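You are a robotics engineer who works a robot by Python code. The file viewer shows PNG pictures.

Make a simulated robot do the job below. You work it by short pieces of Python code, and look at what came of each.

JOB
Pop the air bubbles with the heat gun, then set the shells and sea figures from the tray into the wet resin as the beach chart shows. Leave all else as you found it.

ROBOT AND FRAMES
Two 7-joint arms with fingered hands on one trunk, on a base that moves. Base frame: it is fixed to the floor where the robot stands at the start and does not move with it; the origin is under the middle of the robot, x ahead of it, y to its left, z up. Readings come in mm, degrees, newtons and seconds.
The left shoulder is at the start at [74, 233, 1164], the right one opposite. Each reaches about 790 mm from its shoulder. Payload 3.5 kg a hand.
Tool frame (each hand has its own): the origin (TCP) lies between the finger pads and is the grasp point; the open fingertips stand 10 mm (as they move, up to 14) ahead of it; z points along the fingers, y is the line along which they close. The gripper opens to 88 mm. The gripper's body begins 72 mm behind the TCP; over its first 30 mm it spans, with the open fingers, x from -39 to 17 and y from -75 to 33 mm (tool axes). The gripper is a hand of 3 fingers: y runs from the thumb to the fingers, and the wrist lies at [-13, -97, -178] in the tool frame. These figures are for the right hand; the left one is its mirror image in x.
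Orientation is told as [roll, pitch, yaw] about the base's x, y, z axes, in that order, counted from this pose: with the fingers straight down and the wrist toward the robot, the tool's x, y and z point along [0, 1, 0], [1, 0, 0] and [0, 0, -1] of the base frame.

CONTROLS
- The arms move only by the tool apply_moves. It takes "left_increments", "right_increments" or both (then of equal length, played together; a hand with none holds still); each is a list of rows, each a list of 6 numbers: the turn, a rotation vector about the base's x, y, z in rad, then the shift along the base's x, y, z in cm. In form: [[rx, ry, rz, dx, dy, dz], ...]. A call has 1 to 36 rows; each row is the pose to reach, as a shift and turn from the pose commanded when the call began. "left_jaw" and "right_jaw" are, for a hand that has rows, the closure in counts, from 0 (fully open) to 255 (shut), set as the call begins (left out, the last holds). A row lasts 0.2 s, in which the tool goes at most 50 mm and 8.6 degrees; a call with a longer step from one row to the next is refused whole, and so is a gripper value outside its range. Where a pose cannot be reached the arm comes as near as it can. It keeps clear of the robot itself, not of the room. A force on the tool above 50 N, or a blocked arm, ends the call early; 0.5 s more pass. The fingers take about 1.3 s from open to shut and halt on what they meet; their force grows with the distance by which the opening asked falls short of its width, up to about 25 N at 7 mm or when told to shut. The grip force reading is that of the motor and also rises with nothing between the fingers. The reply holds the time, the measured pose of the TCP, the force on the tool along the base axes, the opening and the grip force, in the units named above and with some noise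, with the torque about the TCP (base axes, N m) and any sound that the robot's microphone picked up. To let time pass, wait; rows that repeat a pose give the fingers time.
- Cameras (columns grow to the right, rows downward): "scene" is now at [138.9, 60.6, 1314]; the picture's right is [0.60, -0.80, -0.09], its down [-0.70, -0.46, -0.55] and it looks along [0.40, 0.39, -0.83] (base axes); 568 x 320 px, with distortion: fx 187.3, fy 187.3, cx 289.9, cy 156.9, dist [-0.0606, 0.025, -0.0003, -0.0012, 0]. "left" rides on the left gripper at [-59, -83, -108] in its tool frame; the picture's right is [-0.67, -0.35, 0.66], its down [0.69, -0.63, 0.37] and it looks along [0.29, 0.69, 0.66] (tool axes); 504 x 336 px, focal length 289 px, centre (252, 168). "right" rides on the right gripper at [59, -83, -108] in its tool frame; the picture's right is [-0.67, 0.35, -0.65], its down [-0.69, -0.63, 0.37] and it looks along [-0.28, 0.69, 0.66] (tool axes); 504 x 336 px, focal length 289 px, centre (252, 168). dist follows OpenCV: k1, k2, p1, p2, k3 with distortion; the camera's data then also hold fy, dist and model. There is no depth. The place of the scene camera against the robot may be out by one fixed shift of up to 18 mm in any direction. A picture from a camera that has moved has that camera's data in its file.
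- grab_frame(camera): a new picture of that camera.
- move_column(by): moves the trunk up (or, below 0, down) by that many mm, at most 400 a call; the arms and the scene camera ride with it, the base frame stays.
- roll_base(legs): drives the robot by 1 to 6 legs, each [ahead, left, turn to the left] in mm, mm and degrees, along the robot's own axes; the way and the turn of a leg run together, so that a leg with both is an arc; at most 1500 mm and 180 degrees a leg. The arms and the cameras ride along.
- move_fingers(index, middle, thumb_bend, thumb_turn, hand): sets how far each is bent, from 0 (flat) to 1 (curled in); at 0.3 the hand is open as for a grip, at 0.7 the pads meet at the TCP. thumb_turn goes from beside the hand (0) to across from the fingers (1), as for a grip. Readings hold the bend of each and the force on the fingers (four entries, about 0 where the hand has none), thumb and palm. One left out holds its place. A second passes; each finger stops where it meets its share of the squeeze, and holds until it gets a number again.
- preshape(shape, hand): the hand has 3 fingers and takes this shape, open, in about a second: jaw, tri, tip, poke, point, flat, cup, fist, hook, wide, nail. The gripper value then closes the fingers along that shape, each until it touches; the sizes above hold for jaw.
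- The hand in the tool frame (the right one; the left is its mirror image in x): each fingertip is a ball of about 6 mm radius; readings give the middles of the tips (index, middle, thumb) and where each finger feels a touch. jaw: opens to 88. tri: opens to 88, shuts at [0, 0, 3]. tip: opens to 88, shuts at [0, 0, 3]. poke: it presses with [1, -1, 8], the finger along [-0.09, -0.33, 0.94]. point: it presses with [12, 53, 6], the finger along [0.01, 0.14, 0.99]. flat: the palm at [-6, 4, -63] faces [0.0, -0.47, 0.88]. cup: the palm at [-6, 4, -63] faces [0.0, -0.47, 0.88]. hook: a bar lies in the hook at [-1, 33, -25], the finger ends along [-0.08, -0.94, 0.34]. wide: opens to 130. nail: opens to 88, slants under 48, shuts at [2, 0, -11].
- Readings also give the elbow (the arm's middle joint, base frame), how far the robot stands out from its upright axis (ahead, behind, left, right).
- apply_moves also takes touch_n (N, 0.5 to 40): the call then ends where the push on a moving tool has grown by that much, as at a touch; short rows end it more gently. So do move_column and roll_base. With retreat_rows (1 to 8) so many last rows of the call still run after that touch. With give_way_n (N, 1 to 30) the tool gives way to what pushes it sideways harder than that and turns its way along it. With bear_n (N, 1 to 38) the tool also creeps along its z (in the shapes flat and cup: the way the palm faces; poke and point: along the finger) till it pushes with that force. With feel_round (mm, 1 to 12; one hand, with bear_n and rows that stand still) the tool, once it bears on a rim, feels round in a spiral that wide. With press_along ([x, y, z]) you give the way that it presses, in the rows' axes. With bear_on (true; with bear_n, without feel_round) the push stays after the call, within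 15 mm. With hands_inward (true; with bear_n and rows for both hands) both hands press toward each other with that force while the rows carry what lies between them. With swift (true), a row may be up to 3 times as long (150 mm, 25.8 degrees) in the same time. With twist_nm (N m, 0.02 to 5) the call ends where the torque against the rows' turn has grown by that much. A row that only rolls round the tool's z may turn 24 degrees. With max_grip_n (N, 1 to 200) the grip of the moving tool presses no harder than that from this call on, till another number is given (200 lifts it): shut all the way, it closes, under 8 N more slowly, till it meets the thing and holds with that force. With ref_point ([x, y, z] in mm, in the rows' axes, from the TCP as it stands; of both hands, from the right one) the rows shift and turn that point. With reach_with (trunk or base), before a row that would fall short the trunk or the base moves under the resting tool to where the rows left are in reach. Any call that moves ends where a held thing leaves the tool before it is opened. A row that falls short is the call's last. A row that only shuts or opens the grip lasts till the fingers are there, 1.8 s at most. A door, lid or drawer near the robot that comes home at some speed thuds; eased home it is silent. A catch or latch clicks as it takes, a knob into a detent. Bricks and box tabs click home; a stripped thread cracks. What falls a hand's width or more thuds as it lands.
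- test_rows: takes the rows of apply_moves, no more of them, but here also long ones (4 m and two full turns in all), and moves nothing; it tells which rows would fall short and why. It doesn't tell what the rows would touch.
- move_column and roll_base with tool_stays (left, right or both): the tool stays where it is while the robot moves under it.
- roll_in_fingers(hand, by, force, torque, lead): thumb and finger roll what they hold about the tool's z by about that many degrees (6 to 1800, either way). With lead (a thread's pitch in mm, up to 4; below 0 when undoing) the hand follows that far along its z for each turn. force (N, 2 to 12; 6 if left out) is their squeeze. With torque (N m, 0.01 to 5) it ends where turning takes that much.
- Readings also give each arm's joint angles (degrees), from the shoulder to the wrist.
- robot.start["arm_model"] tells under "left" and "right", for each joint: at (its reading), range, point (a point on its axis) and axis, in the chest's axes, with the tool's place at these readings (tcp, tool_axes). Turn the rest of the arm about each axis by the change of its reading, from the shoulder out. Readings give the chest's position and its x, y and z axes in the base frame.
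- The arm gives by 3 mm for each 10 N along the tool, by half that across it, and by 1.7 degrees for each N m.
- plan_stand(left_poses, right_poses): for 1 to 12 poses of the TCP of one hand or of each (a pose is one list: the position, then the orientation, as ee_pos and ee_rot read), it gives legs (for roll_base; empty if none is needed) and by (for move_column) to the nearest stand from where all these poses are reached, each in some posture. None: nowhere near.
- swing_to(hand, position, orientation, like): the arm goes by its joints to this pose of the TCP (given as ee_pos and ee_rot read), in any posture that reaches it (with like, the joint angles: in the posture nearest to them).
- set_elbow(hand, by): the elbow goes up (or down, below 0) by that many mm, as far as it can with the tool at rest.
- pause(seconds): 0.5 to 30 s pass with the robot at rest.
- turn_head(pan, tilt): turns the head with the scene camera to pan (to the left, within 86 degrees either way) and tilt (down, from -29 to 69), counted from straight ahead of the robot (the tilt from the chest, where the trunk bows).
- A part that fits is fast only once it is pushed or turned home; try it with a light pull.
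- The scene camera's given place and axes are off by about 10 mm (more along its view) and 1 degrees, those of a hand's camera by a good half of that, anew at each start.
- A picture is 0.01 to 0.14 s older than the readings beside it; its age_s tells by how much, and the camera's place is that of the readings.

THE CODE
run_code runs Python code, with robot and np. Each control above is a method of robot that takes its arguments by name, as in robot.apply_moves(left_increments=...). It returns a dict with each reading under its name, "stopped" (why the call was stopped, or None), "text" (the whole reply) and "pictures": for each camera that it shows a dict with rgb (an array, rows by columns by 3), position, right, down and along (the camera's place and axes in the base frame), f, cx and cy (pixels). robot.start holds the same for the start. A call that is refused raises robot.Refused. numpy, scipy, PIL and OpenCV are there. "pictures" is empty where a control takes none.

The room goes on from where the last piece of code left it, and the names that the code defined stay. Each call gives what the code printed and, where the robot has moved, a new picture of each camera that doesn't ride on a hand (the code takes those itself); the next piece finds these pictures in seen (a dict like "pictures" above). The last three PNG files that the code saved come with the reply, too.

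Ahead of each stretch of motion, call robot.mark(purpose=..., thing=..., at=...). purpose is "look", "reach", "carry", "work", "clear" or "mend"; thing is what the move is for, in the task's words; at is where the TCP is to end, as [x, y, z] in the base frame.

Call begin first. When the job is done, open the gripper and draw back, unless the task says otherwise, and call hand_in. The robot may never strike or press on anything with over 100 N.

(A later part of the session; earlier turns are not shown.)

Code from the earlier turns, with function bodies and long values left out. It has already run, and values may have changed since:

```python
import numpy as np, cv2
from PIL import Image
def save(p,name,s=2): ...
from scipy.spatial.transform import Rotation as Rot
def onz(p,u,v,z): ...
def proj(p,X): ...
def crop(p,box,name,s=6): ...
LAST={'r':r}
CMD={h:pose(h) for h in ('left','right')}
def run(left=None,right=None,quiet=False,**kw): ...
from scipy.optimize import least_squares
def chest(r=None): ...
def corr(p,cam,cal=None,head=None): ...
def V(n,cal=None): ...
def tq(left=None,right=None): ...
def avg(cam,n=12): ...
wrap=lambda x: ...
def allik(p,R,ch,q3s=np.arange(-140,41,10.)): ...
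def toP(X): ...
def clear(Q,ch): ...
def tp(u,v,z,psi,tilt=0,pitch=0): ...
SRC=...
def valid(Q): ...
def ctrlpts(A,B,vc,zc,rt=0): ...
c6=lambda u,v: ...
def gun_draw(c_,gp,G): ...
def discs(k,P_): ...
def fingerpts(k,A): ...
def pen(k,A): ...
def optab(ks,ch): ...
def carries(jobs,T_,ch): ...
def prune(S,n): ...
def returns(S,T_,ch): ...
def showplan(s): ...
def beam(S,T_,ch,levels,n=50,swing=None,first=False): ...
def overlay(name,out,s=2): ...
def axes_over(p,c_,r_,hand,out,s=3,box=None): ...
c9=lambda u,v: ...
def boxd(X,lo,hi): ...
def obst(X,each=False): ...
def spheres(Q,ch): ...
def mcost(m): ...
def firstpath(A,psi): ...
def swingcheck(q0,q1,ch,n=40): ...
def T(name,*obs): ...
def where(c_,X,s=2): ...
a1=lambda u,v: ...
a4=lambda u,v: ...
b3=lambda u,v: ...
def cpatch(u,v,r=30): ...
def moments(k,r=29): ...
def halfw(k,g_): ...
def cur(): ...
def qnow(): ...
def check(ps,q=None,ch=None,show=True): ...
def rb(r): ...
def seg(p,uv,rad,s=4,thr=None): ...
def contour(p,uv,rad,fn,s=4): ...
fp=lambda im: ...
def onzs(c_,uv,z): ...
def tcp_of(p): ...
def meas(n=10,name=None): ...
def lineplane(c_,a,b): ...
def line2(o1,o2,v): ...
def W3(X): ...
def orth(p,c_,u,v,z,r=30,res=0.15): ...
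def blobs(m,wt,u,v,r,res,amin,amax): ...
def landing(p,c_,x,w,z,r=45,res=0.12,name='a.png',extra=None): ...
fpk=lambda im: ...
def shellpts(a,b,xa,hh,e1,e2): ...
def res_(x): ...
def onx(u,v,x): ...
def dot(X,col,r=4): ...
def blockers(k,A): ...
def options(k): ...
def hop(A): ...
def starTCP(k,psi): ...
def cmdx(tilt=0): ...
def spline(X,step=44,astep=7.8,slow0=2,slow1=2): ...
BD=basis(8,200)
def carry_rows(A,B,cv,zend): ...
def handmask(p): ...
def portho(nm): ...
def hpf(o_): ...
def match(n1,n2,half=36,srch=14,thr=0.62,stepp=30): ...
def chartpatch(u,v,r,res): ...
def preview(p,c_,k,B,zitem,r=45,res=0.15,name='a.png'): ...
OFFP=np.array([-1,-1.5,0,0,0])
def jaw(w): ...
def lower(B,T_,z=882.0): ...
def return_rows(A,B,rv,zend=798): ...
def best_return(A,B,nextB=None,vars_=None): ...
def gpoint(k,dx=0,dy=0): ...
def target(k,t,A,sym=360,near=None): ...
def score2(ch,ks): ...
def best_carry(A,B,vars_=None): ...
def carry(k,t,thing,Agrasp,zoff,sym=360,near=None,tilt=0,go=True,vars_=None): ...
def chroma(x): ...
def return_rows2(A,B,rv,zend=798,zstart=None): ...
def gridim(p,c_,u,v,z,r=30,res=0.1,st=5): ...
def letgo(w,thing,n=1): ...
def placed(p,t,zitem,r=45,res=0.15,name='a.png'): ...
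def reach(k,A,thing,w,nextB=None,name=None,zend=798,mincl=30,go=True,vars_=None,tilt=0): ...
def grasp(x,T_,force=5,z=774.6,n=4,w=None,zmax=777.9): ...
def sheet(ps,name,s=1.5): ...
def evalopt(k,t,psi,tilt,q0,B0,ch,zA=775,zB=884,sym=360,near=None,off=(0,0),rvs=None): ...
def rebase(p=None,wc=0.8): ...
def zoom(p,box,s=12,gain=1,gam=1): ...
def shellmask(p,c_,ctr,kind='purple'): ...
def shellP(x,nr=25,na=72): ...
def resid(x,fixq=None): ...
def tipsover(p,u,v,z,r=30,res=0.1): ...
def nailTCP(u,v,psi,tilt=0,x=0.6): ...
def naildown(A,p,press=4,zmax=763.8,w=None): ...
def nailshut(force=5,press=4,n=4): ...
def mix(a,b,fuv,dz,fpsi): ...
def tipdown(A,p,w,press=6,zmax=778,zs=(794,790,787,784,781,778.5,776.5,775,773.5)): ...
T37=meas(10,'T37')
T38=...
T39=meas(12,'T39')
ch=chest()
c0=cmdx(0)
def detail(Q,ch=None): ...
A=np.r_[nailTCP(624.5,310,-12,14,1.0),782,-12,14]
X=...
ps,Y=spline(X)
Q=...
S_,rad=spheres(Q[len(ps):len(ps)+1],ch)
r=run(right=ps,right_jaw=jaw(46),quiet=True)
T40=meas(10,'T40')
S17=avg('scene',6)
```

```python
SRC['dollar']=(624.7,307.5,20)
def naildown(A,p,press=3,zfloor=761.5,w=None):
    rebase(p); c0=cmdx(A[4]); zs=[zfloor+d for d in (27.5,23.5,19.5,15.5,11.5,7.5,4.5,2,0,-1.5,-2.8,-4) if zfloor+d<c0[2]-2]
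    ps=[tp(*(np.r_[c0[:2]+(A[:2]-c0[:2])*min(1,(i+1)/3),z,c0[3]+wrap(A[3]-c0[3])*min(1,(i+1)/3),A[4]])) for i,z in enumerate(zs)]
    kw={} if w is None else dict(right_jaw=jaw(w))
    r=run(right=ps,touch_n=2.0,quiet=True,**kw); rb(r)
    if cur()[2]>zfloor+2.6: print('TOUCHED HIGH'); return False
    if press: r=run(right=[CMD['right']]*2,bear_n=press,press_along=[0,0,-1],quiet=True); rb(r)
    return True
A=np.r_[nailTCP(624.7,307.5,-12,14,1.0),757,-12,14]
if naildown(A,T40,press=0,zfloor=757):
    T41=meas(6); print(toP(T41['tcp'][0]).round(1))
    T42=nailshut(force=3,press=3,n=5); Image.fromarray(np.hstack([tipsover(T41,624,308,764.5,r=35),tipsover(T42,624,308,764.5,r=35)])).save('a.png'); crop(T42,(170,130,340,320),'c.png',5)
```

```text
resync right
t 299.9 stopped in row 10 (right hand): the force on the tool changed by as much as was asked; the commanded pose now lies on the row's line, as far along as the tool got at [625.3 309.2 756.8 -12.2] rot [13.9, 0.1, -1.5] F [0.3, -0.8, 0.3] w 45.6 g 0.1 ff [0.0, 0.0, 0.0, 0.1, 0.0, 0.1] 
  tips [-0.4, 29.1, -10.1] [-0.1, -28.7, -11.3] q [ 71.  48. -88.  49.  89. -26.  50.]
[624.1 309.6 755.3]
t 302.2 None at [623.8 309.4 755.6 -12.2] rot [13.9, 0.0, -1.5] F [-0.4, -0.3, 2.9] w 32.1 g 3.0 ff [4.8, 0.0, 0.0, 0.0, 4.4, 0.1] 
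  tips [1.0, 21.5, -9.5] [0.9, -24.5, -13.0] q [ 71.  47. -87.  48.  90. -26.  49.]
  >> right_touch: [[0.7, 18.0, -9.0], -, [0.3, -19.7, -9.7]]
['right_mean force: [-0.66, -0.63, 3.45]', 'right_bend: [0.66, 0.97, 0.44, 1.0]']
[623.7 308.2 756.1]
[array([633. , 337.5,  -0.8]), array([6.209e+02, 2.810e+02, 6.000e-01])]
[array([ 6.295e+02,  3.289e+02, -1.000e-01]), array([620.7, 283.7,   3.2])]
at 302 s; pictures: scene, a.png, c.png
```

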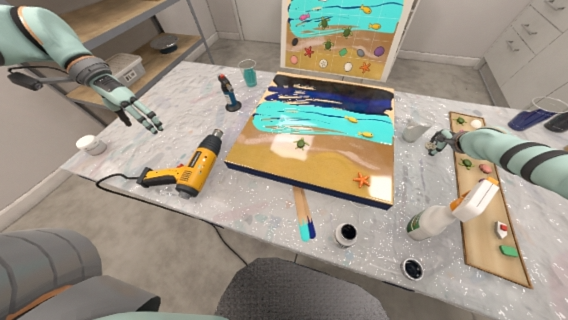

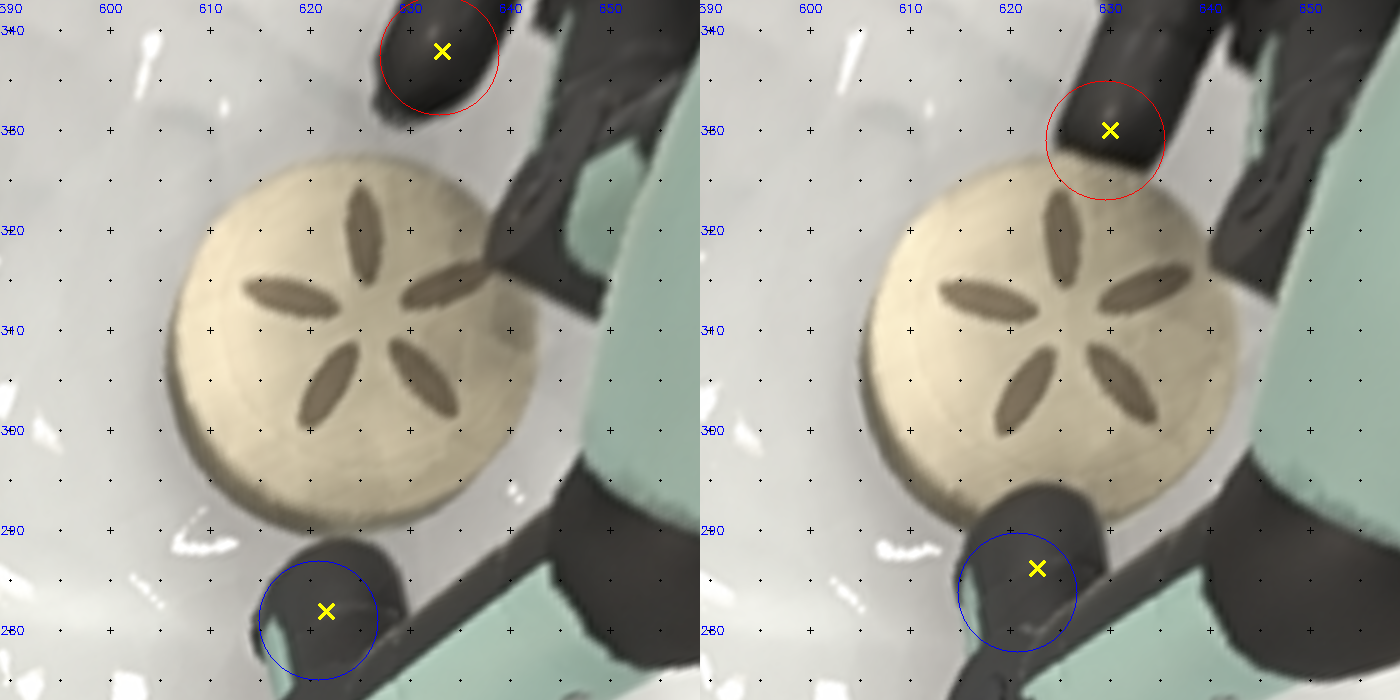

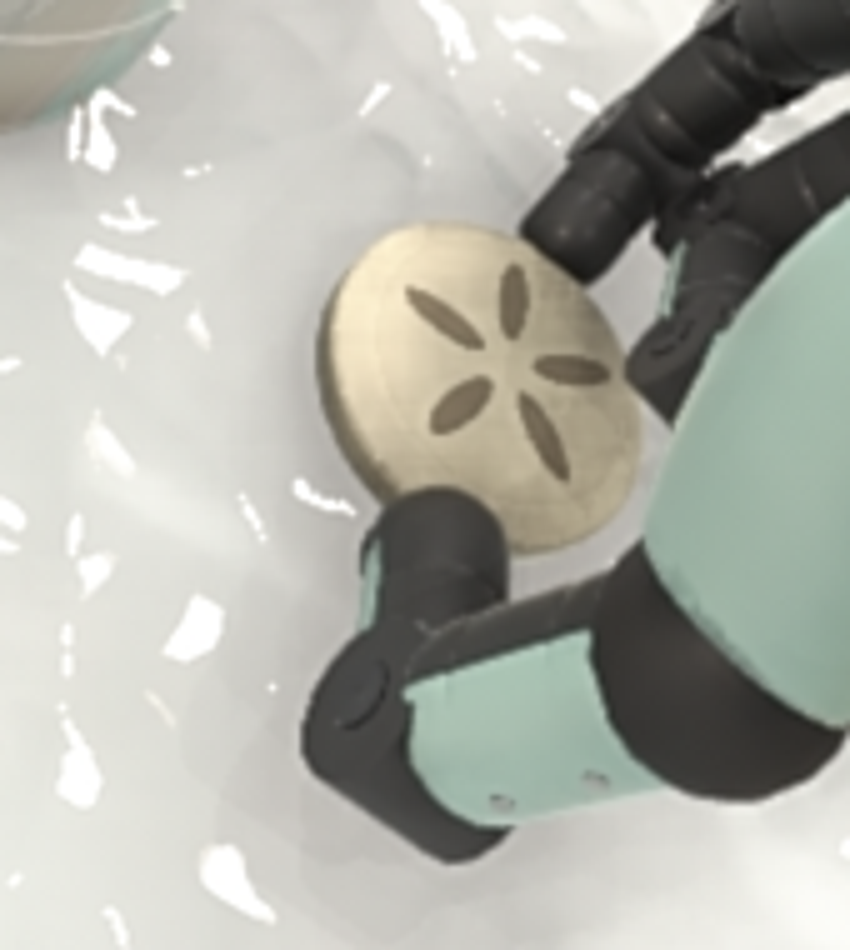

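```python
rebase(T42); c0=cmdx(14)
def pinchpt(x,xo=1.0):
    P_,R_=tp(*x); return toP(P_+R_@[xo,0,-11.2])
def atpinch(pp,psi,tilt,xo=1.0):
    P_,R_=tp(*pp,psi,tilt); return (P_-R_@[xo,0,-11.2],R_)
p0=pinchpt(c0); p1=np.array([671.5,214,p0[2]]); print(p0)
fs=[.06,.2,.39,.58,.77,.92,1,1]
ps=[atpinch(p0+(p1-p0)*np.array([min(1,f*1.0),f,0]),c0[3]+(-4.5-c0[3])*f,14*(1-f**1.6)) for f in fs]; Q=check(ps); print(detail(Q))
robot.mark(purpose='mend',thing='sand dollar',at=ps[-1][0].round().tolist())
r=run(right=ps,bear_n=2.5,press_along=[0,0,-1],quiet=True); rb(r)
T43=meas(8); print(toP(T43['tcp'][0]).round(1)); Image.fromarray(np.hstack([tipsover(T43,680,214,764.5,r=35),gridim(T43,corr(T43,'right'),680,214,769.2,r=35)])).save('a.png'); crop(T43,(170,130,340,320),'c.png',5)
```

```text
[625.42555217 308.03943655 767.11659505]
n 8 err 0.0 cl {'bottle': 31, 'cup': 23} mar 47 q4 dq 8 end [ 68.  65. -90.  80.  56. -35.  76.]
{'bottle': ([31, 39, 45, 50, 49, 41, 38, 38], 6), 'cup': ([23, 31, 44, 58, 72, 84, 91, 91], 17)}
t 304.0 None at [672.3 214.  756.3  -4.5] rot [0.1, -0.3, 6.2] F [1.1, 1.2, 2.7] w 32.1 g 3.0 ff [4.5, 0.0, 0.0, 0.0, 3.0, 0.1] 
  tips [1.1, 22.7, -9.5] [1.0, -22.9, -12.1] q [ 67.  66. -88.  81.  55. -36.  76.]
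  >> right_touch: [[2.8, 17.9, -8.6], -, [1.6, -18.9, -9.5]]
[670.9 213.2 756. ]
[array([671.7, 235.8,  -0. ]), array([668.1, 190.4,   2.3])]
at 304 s; pictures: scene, a.png, c.png
```

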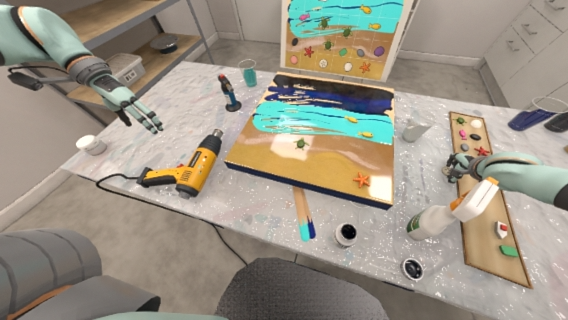

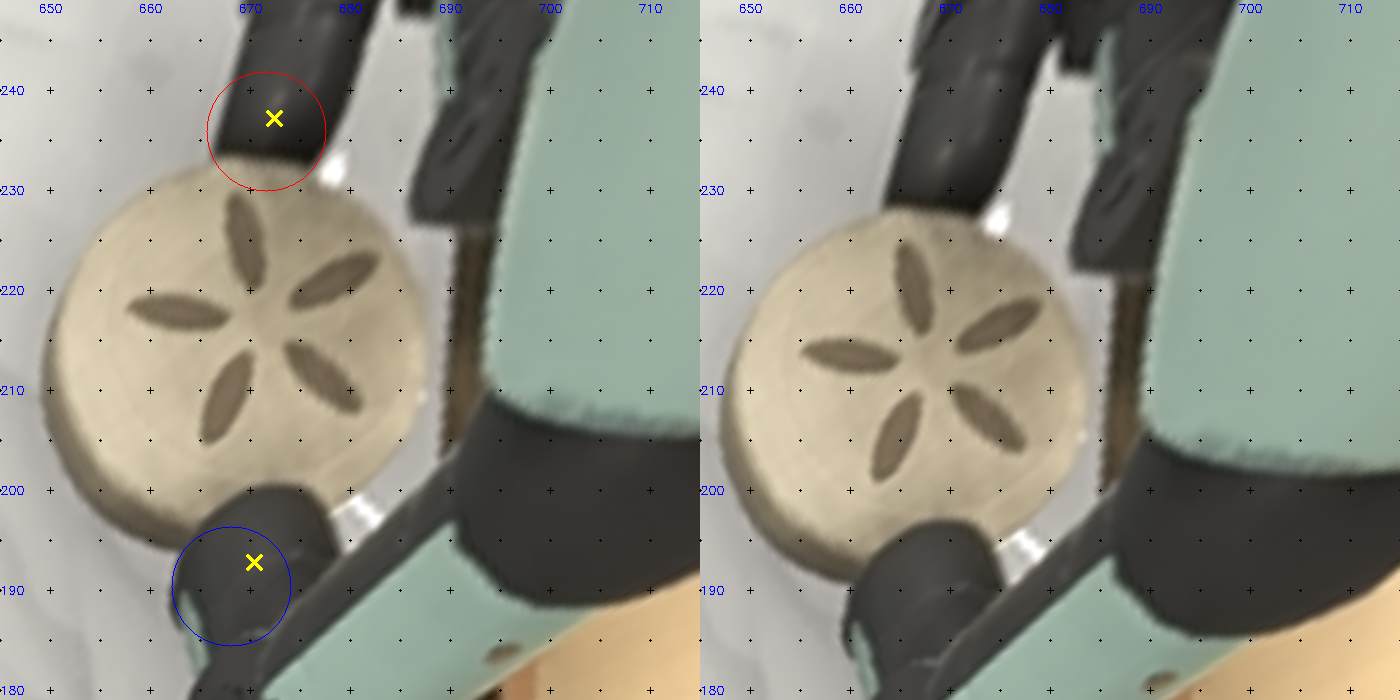

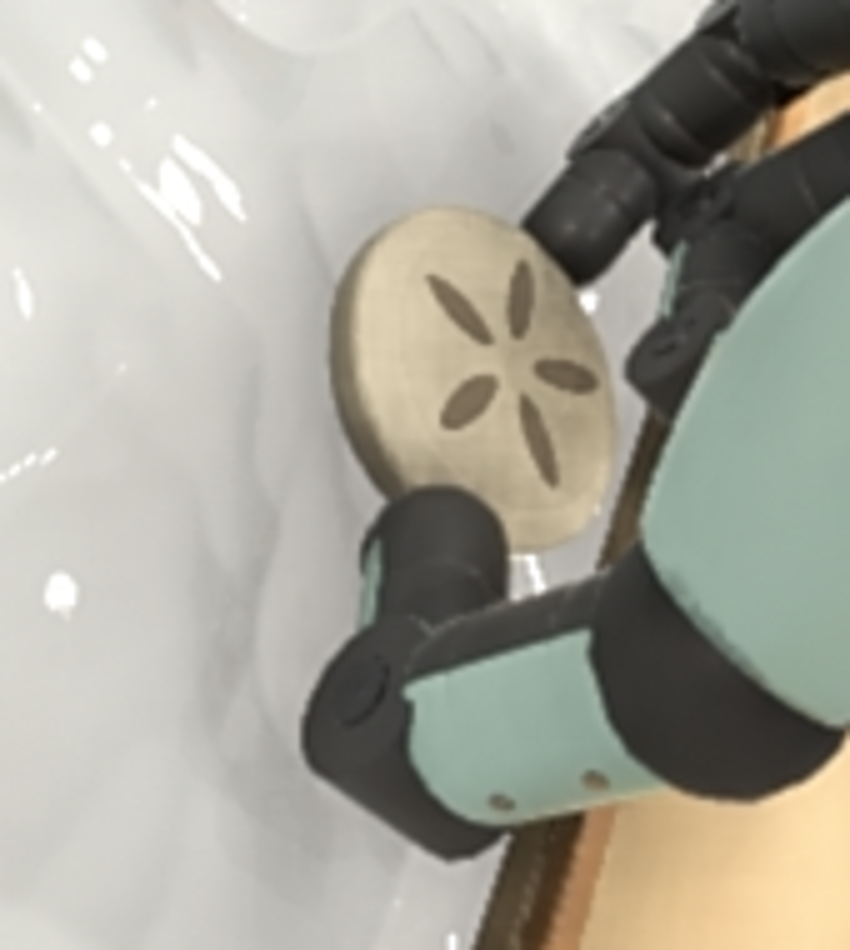

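```python
rebase(T43); c0=cmdx(0); xr=np.array([np.cos(np.radians(-4.5)),np.sin(np.radians(-4.5))])
def sh(c,du,dz,tilt=None): return tp(*(c[:2]+du*xr),c[2]+dz,c[3],c[4] if tilt is None else tilt)
ps=[sh(c0,0,3),sh(c0,0.5,9),sh(c0,3,12.3),sh(c0,9,12.3),sh(c0,11,10.5),sh(c0,11,8.5)]
r=run(right=ps,quiet=True); rb(r)
T44=meas(8); print(toP(T44['tcp'][0]).round(1)); Image.fromarray(tipsover(T44,685,214,771,r=35)).save('a.png'); crop(T44,(170,130,340,320),'c.png',5)
```

```text
t 305.7 None at [683.9 212.4 764.8  -4.5] rot [0.2, 0.0, 6.2] F [0.5, 1.0, 3.5] w 32.3 g 3.3 ff [2.5, 0.0, 0.1, 0.1, 2.5, 0.0] 
  tips [1.3, 21.5, -11.2] [1.3, -23.5, -11.9] q [ 67.  68. -89.  81.  57. -35.  74.]
  >> right_touch: [[1.3, 17.9, -9.7], -, [-0.1, -20.2, -7.0]]
[682.2 213.1 763.3]
[array([682.6, 234.7,   8.9]), array([679. , 189.8,   9.5])]
at 306 s; pictures: scene, a.png, c.png
```

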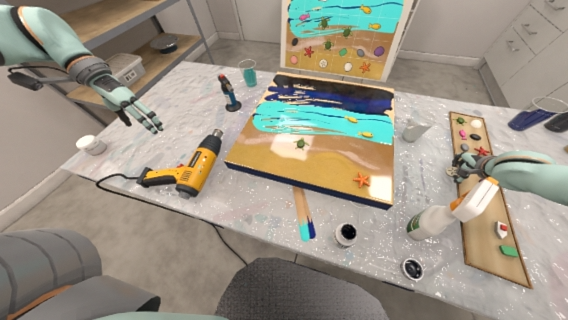

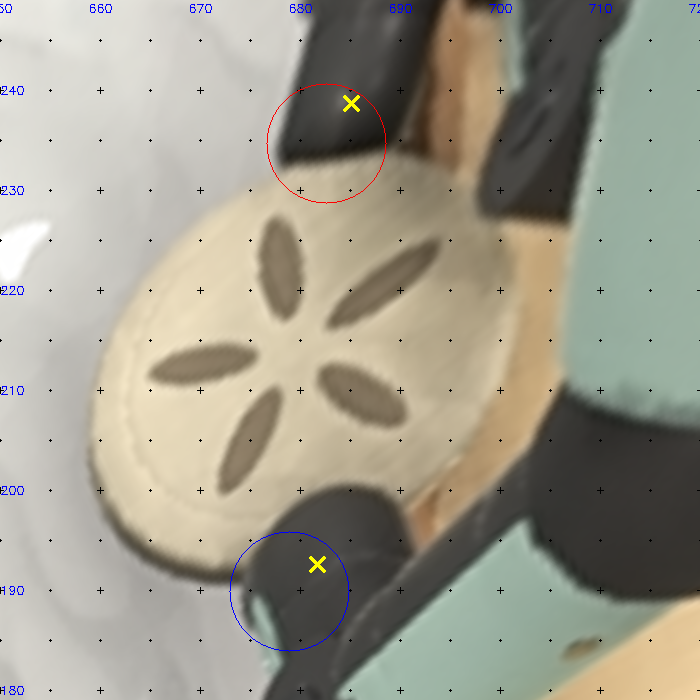

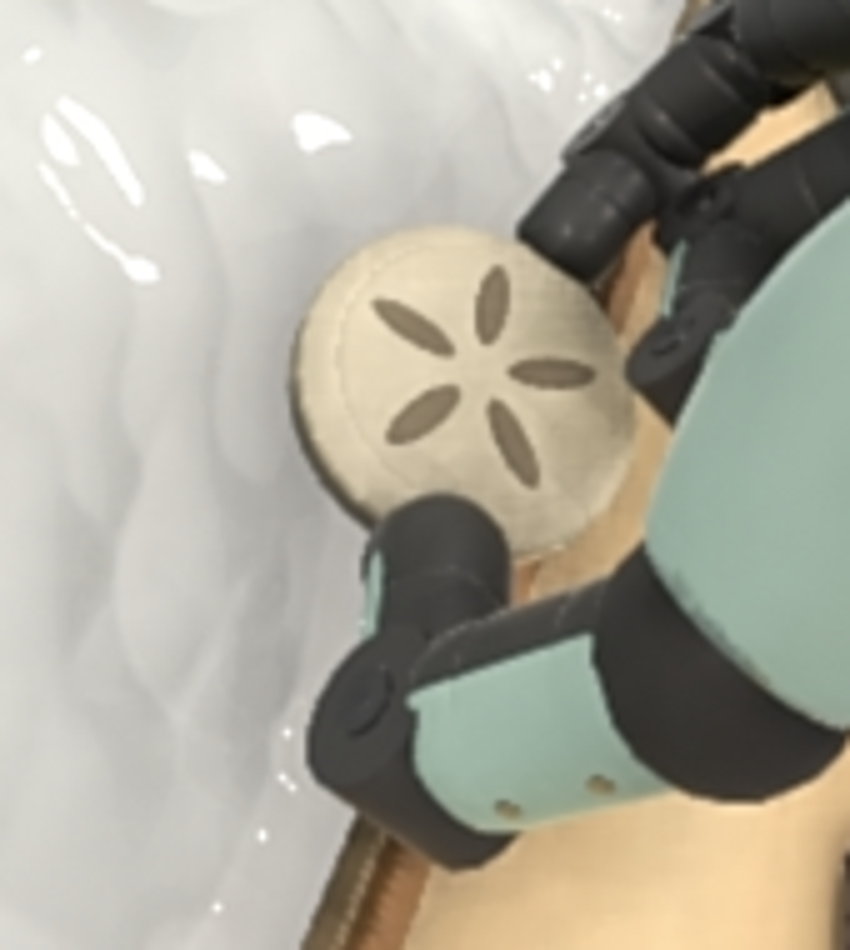

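```python
def petals(p,ctr,z,show=None):
    c_=corr(p,'right'); uv=proj(c_,W3(np.array([[ctr[0],ctr[1],z]])))[0]; s=6; x0,y0=int(uv[0])-40,int(uv[1])-40
    a=cv2.resize(p['f32'][y0:y0+80,x0:x0+80],None,fx=s,fy=s,interpolation=cv2.INTER_CUBIC); g=a.mean(2).astype(np.float32)
    bg=cv2.morphologyEx(g,cv2.MORPH_CLOSE,cv2.getStructuringElement(cv2.MORPH_ELLIPSE,(61,61))); m=((g<bg*0.82)&(a[...,0]-a[...,2]>15)&(g>60)).astype(np.uint8)
    n_,lab,st_,cen=cv2.connectedComponentsWithStats(m); out=[]
    for i in range(1,n_):
        if 500<st_[i,4]<6000 and np.linalg.norm(cen[i]-40*s)<22*s: out.append((np.linalg.norm(cen[i]-40*s),(cen[i]+0.5)/s-0.5+[x0,y0]))
    out.sort(key=lambda t:t[0]); return c_,np.array([o[1] for o in out[:5]])
def discpose(p,ctr,z,rp=8.0,x0=None):
    c_,pts=petals(p,ctr,z); X=np.array([toP(onz(c_,q[0],q[1],z)) for q in pts]); m=X.mean(0); an=np.degrees(np.arctan2(X[:,1]-m[1],X[:,0]-m[0]))%360; o=np.argsort(an); pts=pts[o]; an=an[o]
    if len(pts)<5: print('only',len(pts)); return None
    def f(x):
        a=np.radians(x[3]+72*np.arange(5)); P=rp*np.stack([np.cos(a),np.sin(a),0*a],1)@Rot.from_rotvec(np.radians([x[4],x[5],0])).as_matrix().T+x[:3]
        return np.r_[(proj(c_,W3(P))-pts).ravel()/0.1,(x[2]-z)/3]
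    o=least_squares(f,np.r_[m[:2],z,an[0],0,0]); print('centre',o.x[:3].round(1),'head',round(o.x[3]%72,1),'rot about u,v',o.x[4:].round(1),'cost',round(o.cost,1),'r',np.linalg.norm(X-m,axis=1).round(2)); return o.x
for p,c,z in ((T37,(724,191),773.2),(T38,(723,188),773.2),(T41,(624,309),767.5),(T43,(669,214),767.5),(T44,(680,213),774)): discpose(p,c,z)
```

```text
centre [724.4 191.7 772.3] head 39.3 rot about u,v [0.3 0.8] cost 2.5 r [7.94 8.   7.86 7.89 8.01]
centre [723.5 190.5 771.5] head 39.6 rot about u,v [0.2 0.1] cost 3.0 r [7.92 7.84 7.83 7.89 7.89]
centre [625.3 310.2 766. ] head 22.6 rot about u,v [-0.  -0.2] cost 1.8 r [7.89 7.94 7.89 7.85 7.91]
centre [669.  213.9 767.7] head 29.3 rot about u,v [ 0.1 -0.7] cost 5.3 r [8.16 7.91 8.07 8.07 8.03]
centre [678.1 212.1 772.9] head 28.2 rot about u,v [  6.4 -22.6] cost 1.5 r [10.58  8.08  7.73  9.84  9.1 ]
at 306 s; pictures: none, as the robot has not moved
```

```python
rebase(T44); c0=cmdx(0); p0=pinchpt(c0); print(p0)
p1=np.array([680.3,212.5,768.3])
ps=[atpinch(p0,-4.5,0),atpinch(p0,-4.5,0)]+[atpinch(p0+(p1-p0)*f,-4.5,-7*f) for f in (.3,.65,.9,1)]; check(ps)
r=run(right=ps,right_jaw=jaw(46),touch_n=2.5,quiet=True); rb(r)
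T45=meas(8); print(toP(T45['tcp'][0]).round(1)); Image.fromarray(tipsover(T45,685,214,769,r=35)).save('a.png'); crop(T45,(170,130,340,320),'c.png',5); x45=discpose(T45,(680,213),772)
```

```text
[681.53092235 213.07367961 774.81483161]
n 6 err 0.0 cl {'bottle': 29} mar 58 q3 dq 3 end [ 68.  65. -89.  81.  53. -43.  78.]
t 308.1 None at [683.4 212.2 757.1  -4.4] rot [-7.1, 0.1, 6.3] F [0.7, -0.3, -0.1] w 44.5 g 0.2 ff [0.1, 0.4, 0.0, 0.0, 0.1, 0.1] 
  tips [-0.4, 29.1, -11.9] [0.9, -29.0, -11.1] q [ 67.  66. -89.  82.  53. -44.  79.]
  >> right_touch: [-, [-8.4, 6.3, -19.4], -]
[683.  211.7 755.7]
[array([684.2, 240.8,   1.9]), array([678.5, 183. ,   1. ])]
centre [681.6 215.4 768.2] head 31.2 rot about u,v [ -1.2 -12.8] cost 363.6 r [8.   7.51 8.7  8.42 9.22]
at 308 s; pictures: scene, a.png, c.png
```

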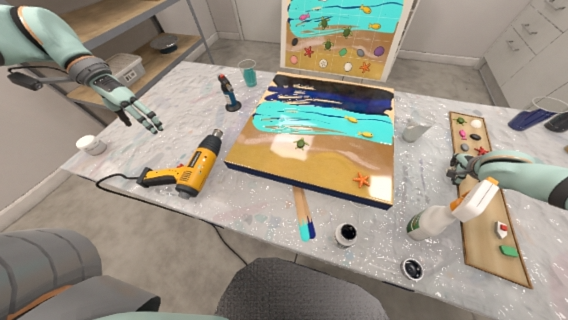

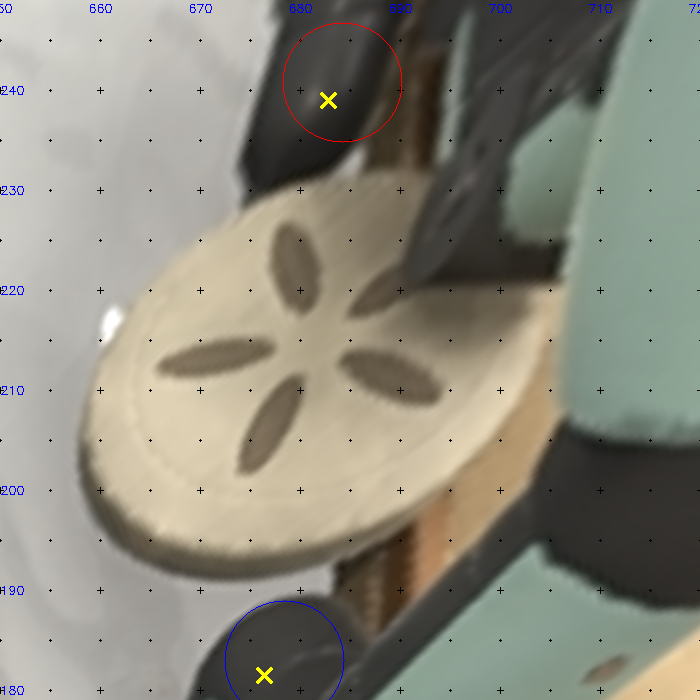

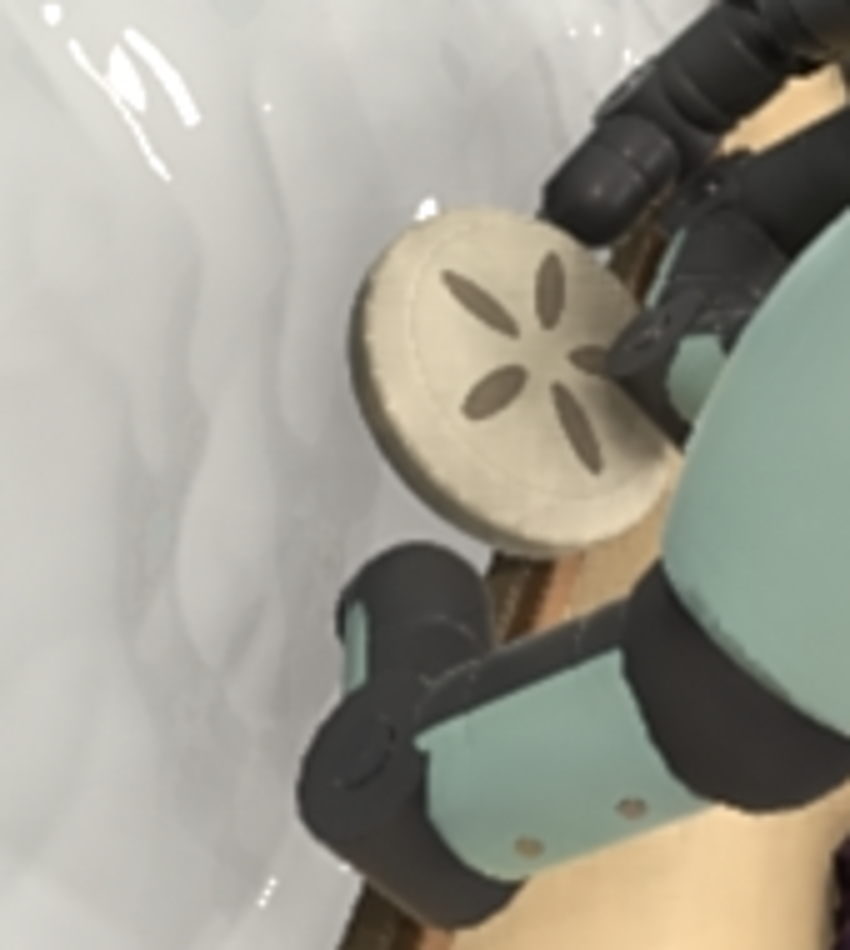

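```python
c_,pts=petals(T45,(680,213),772); X=np.array([toP(onz(c_,q[0],q[1],772)) for q in pts]); m=X.mean(0); an=np.degrees(np.arctan2(X[:,1]-m[1],X[:,0]-m[0]))%360; o=np.argsort(an); pts=pts[o]; print(an[o])
for zt in (760,761):
    def f(x,full=False):
        Rr=Rot.from_rotvec(np.radians([x[4],x[5],0])).as_matrix(); a=np.radians(x[3]+72*np.arange(1,5)); P=7.93*np.stack([np.cos(a),np.sin(a),0*a],1)@Rr.T+x[:3]
        th=np.linspace(0,2*np.pi,90); B_=np.stack([18.2*np.cos(th),18.2*np.sin(th),0*th-6.3],1)@Rr.T+x[:3]
        if full: return x[:3]+Rr@[0,0,-6.3],x[:3]+Rr@[0,0,-4.2],Rr[:,2],B_
        return np.r_[(proj(c_,W3(P))-pts[1:]).ravel()/0.1,(B_[:,2].min()-zt)/0.3]
    o=least_squares(f,np.r_[680,213,772,29,0,-18]); b,wm,nrm,B_=f(o.x,True); print(o.x.round(1),round(o.cost,1),'base',b.round(1),'wall mid',wm.round(1),'base z at rim',round(b[2]+(692.8-b[0])*-nrm[0]/nrm[2],1))
print(pinchpt(np.r_[toP(T45['tcp'][0]),-4.4,-7]),pinchpt(np.r_[cur()[:3],-4.4,-7]))
```

```text
[ 36.35602193 100.20977787 187.78471403 243.97180814 338.69995789]
[678.5 211.6 772.2  27.5  -1.6 -20.4] 1.8 base [680.7 211.4 766.3] wall mid [680.  211.5 768.3] base z at rim 770.8
[678.  211.  772.8  27.3  -2.  -20.1] 4.3 base [680.2 210.8 766.9] wall mid [679.4 210.9 768.8] base z at rim 771.5
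[680.68855835 211.84801886 766.73690817] [681.03159678 212.38932816 768.09464755]
at 308 s; pictures: none, as the robot has not moved
```

```python
rebase(T45,1.0); p0=pinchpt(cmdx(-7)); p1=np.array([680.0,211.6,768.9])
ps=[atpinch(p1,-4.5,-8)]*5
r=run(right=ps,right_jaw=255,max_grip_n=2.5,quiet=True); rb(r)
T46=meas(8); print(toP(T46['tcp'][0]).round(1),pinchpt(np.r_[toP(T46['tcp'][0]),-4.4,-8]).round(1)); crop(T46,(170,130,340,320),'c.png',5); x46=discpose(T46,(680,213),772,7.93)
```

```text
t 309.5 None at [684.2 211.2 759.1  -4.4] rot [-8.0, -0.1, 6.3] F [0.3, -0.6, 1.0] w 33.8 g 2.5 ff [1.9, 0.0, 0.0, 0.1, 1.9, 0.0] 
  tips [0.4, 21.7, -9.9] [0.2, -25.0, -12.2] q [ 68.  66. -88.  83.  52. -45.  80.]
  >> right_touch: [[1.1, 17.3, -11.2], -, [0.2, -18.6, -11.7]]
[682.4 211.3 758.2] [679.9 211.5 769.2]
centre [677.6 211.4 772.7] head 27.7 rot about u,v [ -2.6 -20.2] cost 22.5 r [10.5   7.24  9.32  8.29 10.01]
at 309 s; pictures: scene, c.png
```

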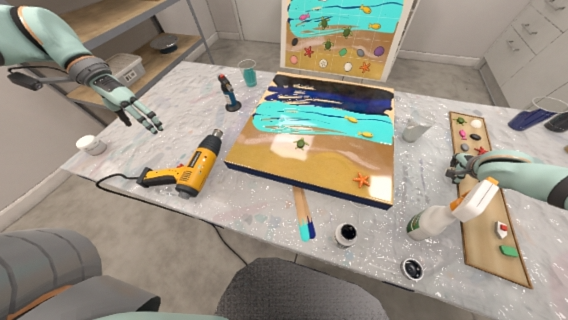

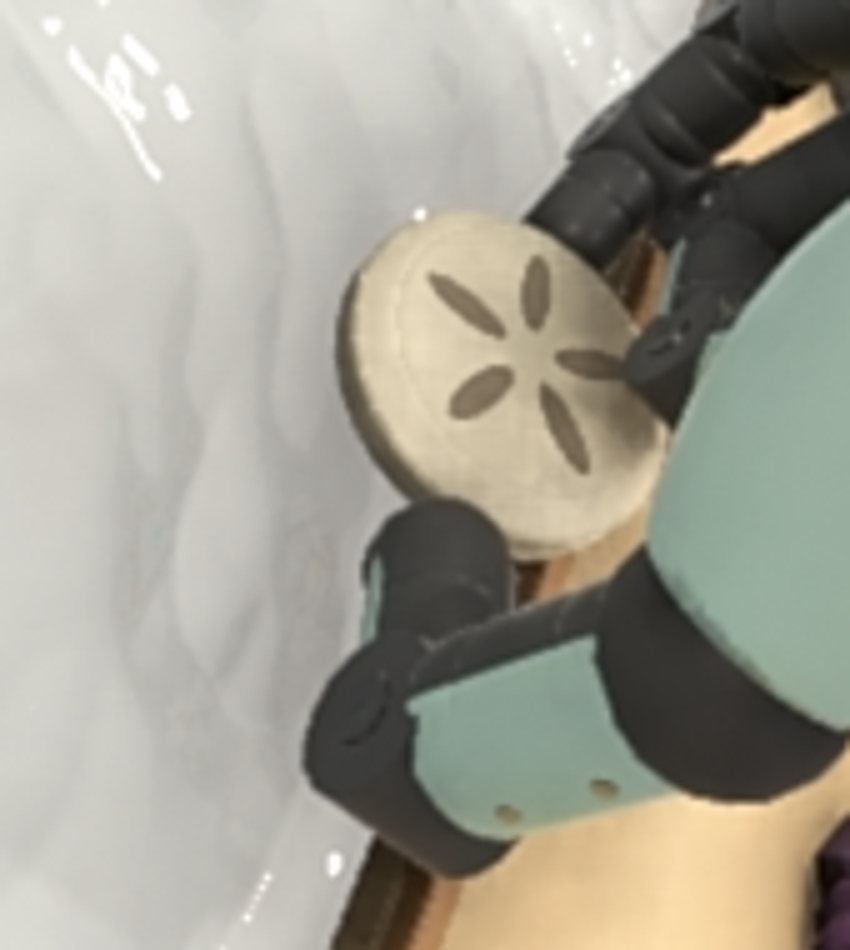

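```python
def inhand(p,q,box=(225,160,310,250)):
    a=p['f32'][box[1]:box[3],box[0]:box[2]]; b=q['f32'][box[1]:box[3],box[0]:box[2]]
    return np.hstack([zoom(p,box,6),zoom(q,box,6),np.clip(cv2.resize(128+2*(a-b),None,fx=6,fy=6,interpolation=cv2.INTER_CUBIC),0,255).astype(np.uint8)])
rebase(T46); c0=cmdx(-8)
robot.mark(purpose='carry',thing='sand dollar',at=tp(187,36,869,0,10)[0].round().tolist())
r=run(right=[sh(c0,0,2),sh(c0,0,6),sh(c0,0,9)],quiet=True); rb(r); T47=meas(8)
if not r['stopped']:
    r=robot.pause(seconds=3); LAST['r']=r; rb(r); T48=meas(8)
    Image.fromarray(np.vstack([inhand(T46,T47),inhand(T47,T48)])).save('a.png')
    for p in (T47,T48): discpose(p,(680,213),781,7.93)
```

```text
t 310.5 None at [683.7 211.9 766.5  -4.4] rot [-8.0, -0.1, 6.3] F [0.6, -0.5, 0.2] w 32.9 g 2.8 ff [2.2, 0.0, 0.0, 0.0, 2.2, 0.0] 
  tips [0.4, 21.7, -9.9] [0.6, -24.1, -12.5] q [ 68.  67. -88.  84.  53. -46.  79.]
  >> right_touch: [[0.9, 17.1, -10.0], -, [0.6, -18.8, -10.7]]
t 313.5 None at [683.7 211.9 766.6  -4.4] rot [-8.0, -0.1, 6.3] F [-0.6, 0.1, -0.1] w 32.9 g 2.3 ff [2.2, 0.0, 0.1, 0.1, 2.1, 0.1] 
  tips [0.4, 21.7, -9.9] [0.6, -24.1, -12.5] q [ 68.  67. -88.  84.  53. -46.  79.]
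  >> right_touch: [[1.0, 16.2, -9.7], -, [0.7, -19.3, -11.1]]
centre [678.3 212.1 780.4] head 27.8 rot about u,v [ -2.  -20.4] cost 20.7 r [10.38  7.23  9.27  8.14  9.83]
centre [678.5 212.3 780.2] head 27.9 rot about u,v [ -1.9 -20.2] cost 28.5 r [10.26  7.24  9.25  8.15  9.8 ]
at 314 s; pictures: scene, a.png
```

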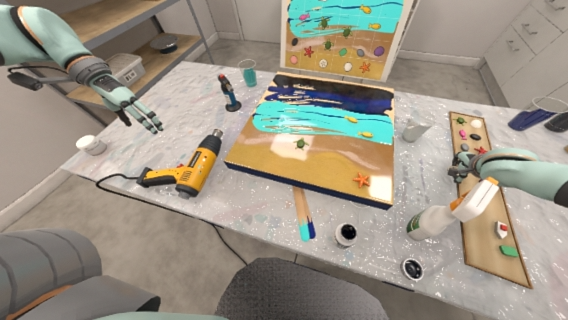

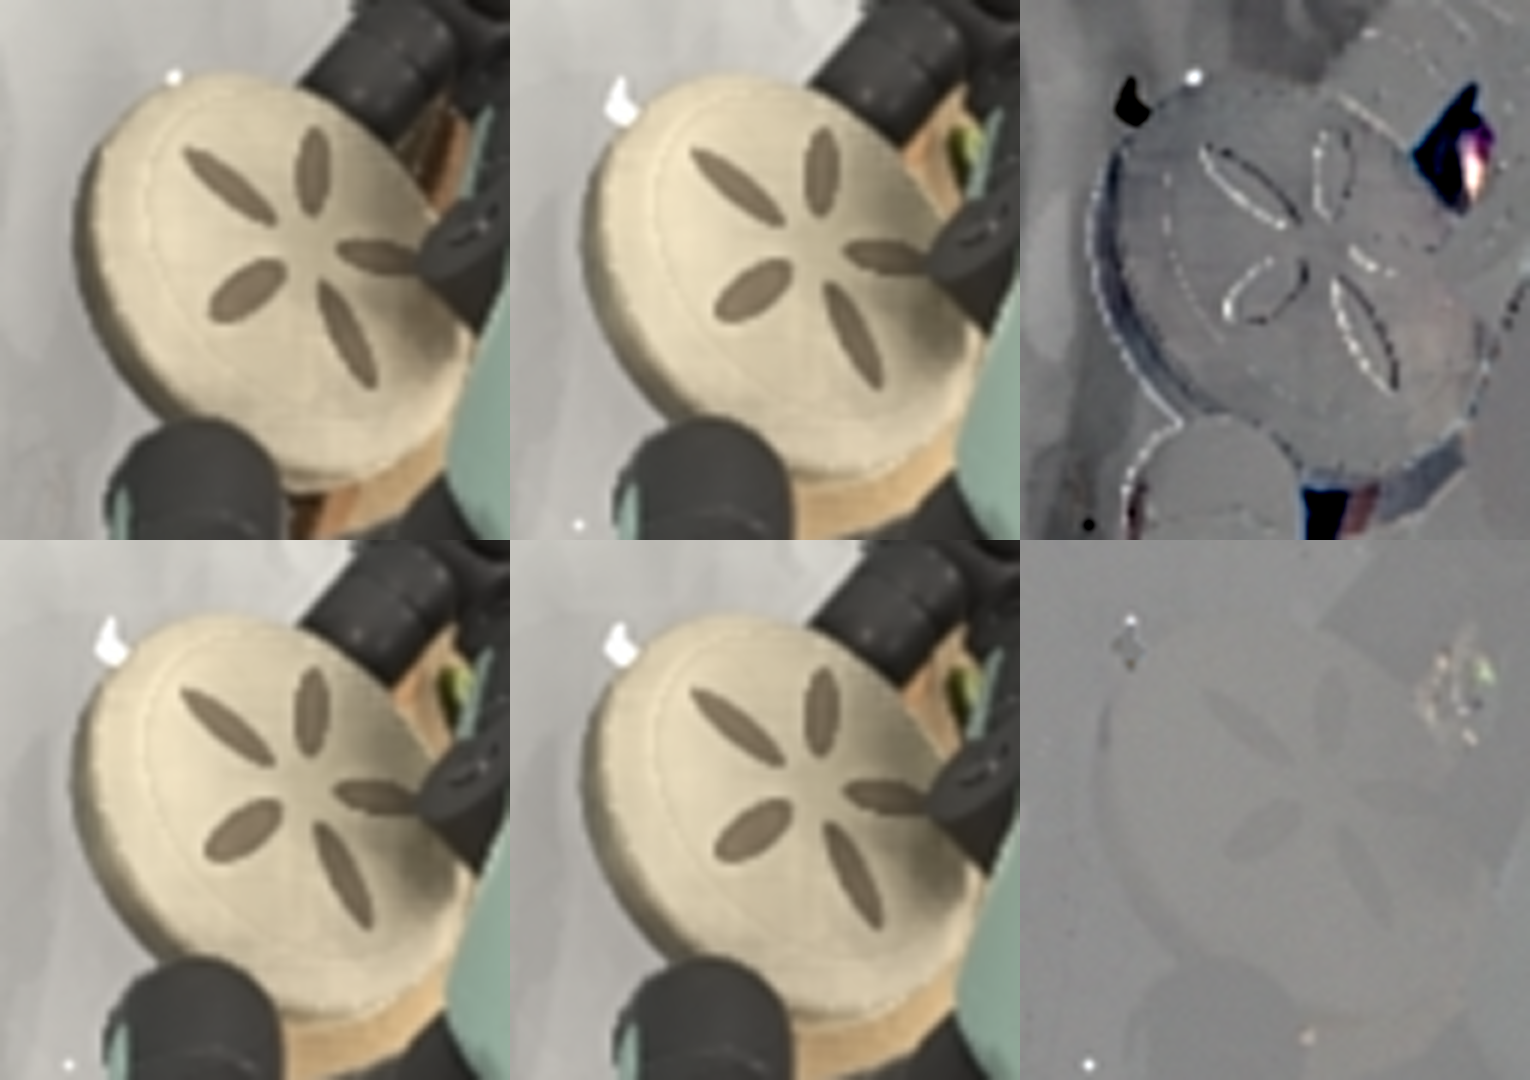

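```python
def xat(pp,psi,tilt,xo=1.0): return np.r_[toP(atpinch(pp,psi,tilt,xo)[0]),psi,tilt]
def carry2(B,thing,tilt0,vars_=None,above=24,mincl=28,go=True,slow0=2):
    A=cmdx(tilt0); B=np.array(B,float); A[3]=B[3]+wrap(A[3]-B[3]) if abs(B[3]-A[3])>270 else A[3]
    cv=best_carry(A,B,vars_); ps,Y=carry_rows(A,B+OFFP,cv,B[2]+above); Q=check(ps); msg=tq(right=ps); print(msg,B.round(1))
    if go and msg.startswith('every') and clear(Q,chest())[1:].min()>mincl:
        robot.mark(purpose='carry',thing=thing,at=tp(*B)[0].round().tolist())
        r=run(right=ps,quiet=True); rb(r); p=meas(8); print(toP(p['tcp'][0]).round(1)); return p
    print('NOT RUN',clear(Q,chest()).round(),Y.round())
rebase(T48); B=xat([186.9,35.8,880.0],4,12)
P18=carry2(B,'sand dollar',-8)
if P18 is not None:
    save(P18,'b.png',2); preview(P18,corr(P18,'right'),'dollar',B,9.5+11+3.5); discpose(P18,(186,34),908,7.93)
```

```text
(250, 1030, -1) c 30 cl 38 mar 24
n 21 err 0.0 cl {'bottle': 21, 'panel': 66} mar 24 q7 dq 9 end [102.  18. -94. 106.  73. -88. 148.]
every row is in reach [185.6  35.7 868.8   4.   12. ]
NOT RUN [ 21.  21.  37.  52.  73. 107. 138. 145. 141. 142. 149. 161. 169. 162.
 151. 138. 123. 104.  81.  61.  51.] [[ 6.830e+02  2.110e+02  7.780e+02 -4.000e+00 -8.000e+00]
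 [ 6.830e+02  2.120e+02  8.030e+02 -4.000e+00 -8.000e+00]
 [ 6.820e+02  2.150e+02  8.470e+02 -4.000e+00 -7.000e+00]
 [ 6.810e+02  2.180e+02  8.900e+02 -3.000e+00 -5.000e+00]
 [ 6.790e+02  2.230e+02  9.330e+02 -3.000e+00 -4.000e+00]
 [ 6.740e+02  2.300e+02  9.750e+02 -2.000e+00 -1.000e+00]
 [ 6.510e+02  2.370e+02  1.009e+03 -0.000e+00  2.000e+00]
 [ 6.100e+02  2.350e+02  1.022e+03  1.000e+00  5.000e+00]
 [ 5.680e+02  2.280e+02  1.026e+03  2.000e+00  7.000e+00]
 [ 5.260e+02  2.180e+02  1.027e+03  2.000e+00  8.000e+00]
 [ 4.840e+02  2.060e+02  1.025e+03  3.000e+00  9.000e+00]
 [ 4.440e+02  1.920e+02  1.020e+03  3.000e+00  1.000e+01]
 [ 4.040e+02  1.750e+02  1.013e+03  3.000e+00  1.000e+01]
 [ 3.670e+02  1.560e+02  1.004e+03  3.000e+00  1.100e+01]
 [ 3.300e+02  1.350e+02  9.930e+02  4.000e+00  1.100e+01]
 [ 2.960e+02  1.130e+02  9.800e+02  4.000e+00  1.100e+01]
 [ 2.620e+02  9.000e+01  9.650e+02  4.000e+00  1.200e+01]
 [ 2.300e+02  6.800e+01  9.470e+02  4.000e+00  1.200e+01]
 [ 2.010e+02  4.600e+01  9.230e+02  4.000e+00  1.200e+01]
 [ 1.880e+02  3.700e+01  9.030e+02  4.000e+00  1.200e+01]
 [ 1.850e+02  3.400e+01  8.930e+02  4.000e+00  1.200e+01]]
at 314 s; pictures: scene
```

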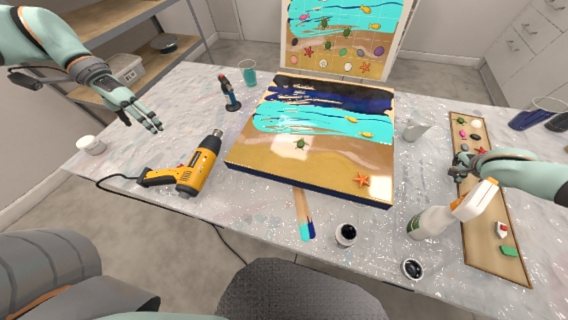

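```python
def finish(X,B,zend):
    i=np.nonzero(X[:,2]>=zend)[0][-1]; X=X[:i+1].copy(); e=np.array(B,float)-X[-1]; e[2]=zend-X[-1,2]
    X+=np.clip(np.linspace(-3,1,len(X)),0,1)[:,None]**2*e; return spline(X)
A=cmdx(-8); best=None
for cv in [(210,975,0),(190,960,0),(210,950,0),(230,975,0)]:
    C=ctrlpts(A[None],(B+OFFP)[None],*cv)[0]; C[1,4]=4; C[2,4]=10; C[3:,4]=12
    ps,Y=finish(BD@C,B+OFFP,B[2]+24); Q=check(ps); cl=clear(Q,chest()); print(cv,cl.round())
    if best is None or (cl.min()>33 and len(ps)<=len(best[1]) ) or cl.min()>best[0]+5: best=(cl.min(),ps)
ps=best[1]; print(best[0],len(ps),tq(right=ps))
if best[0]>30:
    robot.mark(purpose='carry',thing='sand dollar',at=tp(*B)[0].round().tolist())
    r=run(right=ps,quiet=True); rb(r); P18=meas(8); print(toP(P18['tcp'][0]).round(1))
    save(P18,'b.png',2); preview(P18,corr(P18,'right'),'dollar',B,9.5+11+3.5); discpose(P18,(186,34),908,7.93)
```

```text
n 19 err 0.0 cl {'bottle': 26, 'panel': 66} mar 25 q7 dq 12 end [101.  18. -92. 106.  73. -89. 147.]
(210, 975, 0) [ 26.  34.  50.  52.  70.  85.  89.  84.  90. 101. 120. 126. 122. 116.
 109.  98.  80.  61.  51.]
n 19 err 0.0 cl {'bottle': 26, 'panel': 66} mar 25 q7 dq 11 end [ 99.  18. -91. 106.  72. -91. 147.]
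(190, 960, 0) [ 26.  33.  49.  47.  58.  66.  68.  64.  70.  85. 107. 114. 112. 109.
 104.  96.  79.  60.  51.]
n 19 err 0.0 cl {'bottle': 26, 'panel': 66} mar 25 q7 dq 11 end [ 99.  18. -91. 106.  72. -91. 147.]
(210, 950, 0) [ 26.  33.  51.  51.  64.  70.  76.  72.  75.  88. 107. 106. 105. 104.
 100.  94.  78.  60.  51.]
n 20 err 0.0 cl {'bottle': 25, 'panel': 66} mar 24 q7 dq 11 end [101.  18. -93. 106.  73. -89. 148.]
(230, 975, 0) [ 25.  33.  52.  55.  73.  93. 100. 100. 100. 105. 116. 128. 124. 120.
 115. 107.  97.  79.  60.  51.]
25.57555671911149 19 every row is in reach
at 314 s; pictures: scene
```

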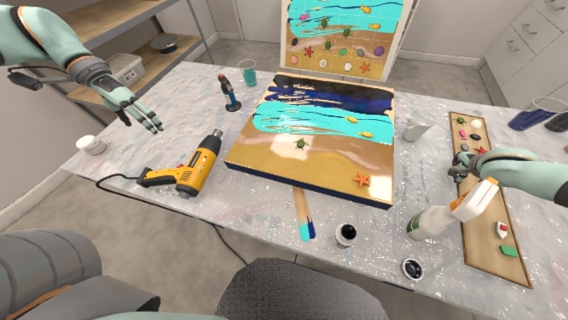

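```python
C=ctrlpts(A[None],(B+OFFP)[None],210,955,0)[0]; C[1,4]=4; C[2,4]=10; C[3:,4]=12
ps,Y=finish(BD@C,B+OFFP,B[2]+24); Q=check(ps)
robot.mark(purpose='carry',thing='sand dollar',at=tp(*B)[0].round().tolist())
r=run(right=ps,quiet=True); rb(r); P18=meas(8); print(toP(P18['tcp'][0]).round(1))
save(P18,'b.png',2); preview(P18,corr(P18,'right'),'dollar',B,9.5+11+3.5); discpose(P18,(186,34),908,7.93)
```

```text
n 19 err 0.0 cl {'bottle': 26, 'panel': 66} mar 25 q7 dq 12 end [100.  18. -91. 106.  72. -90. 147.]
t 318.4 None at [185.1  35.  893.    4.3] rot [12.1, 0.2, 15.0] F [-0.4, -0.6, -0.3] w 32.9 g 2.3 ff [1.9, 0.0, 0.1, 0.0, 1.9, 0.0] 
  tips [0.4, 21.7, -9.9] [0.6, -24.1, -12.5] q [100.  19. -92. 107.  72. -90. 148.]
  >> right_touch: [[1.2, 17.6, -9.9], -, [1.1, -19.3, -11.0]]
[184.7  34.  890.8]
centre [184.9  33.8 905.7] head 33.7 rot about u,v [-1.4 -2.1] cost 11.4 r [7.71 7.53 7.76 7.7  7.86]
at 318 s; pictures: scene, b.png, a.png
```

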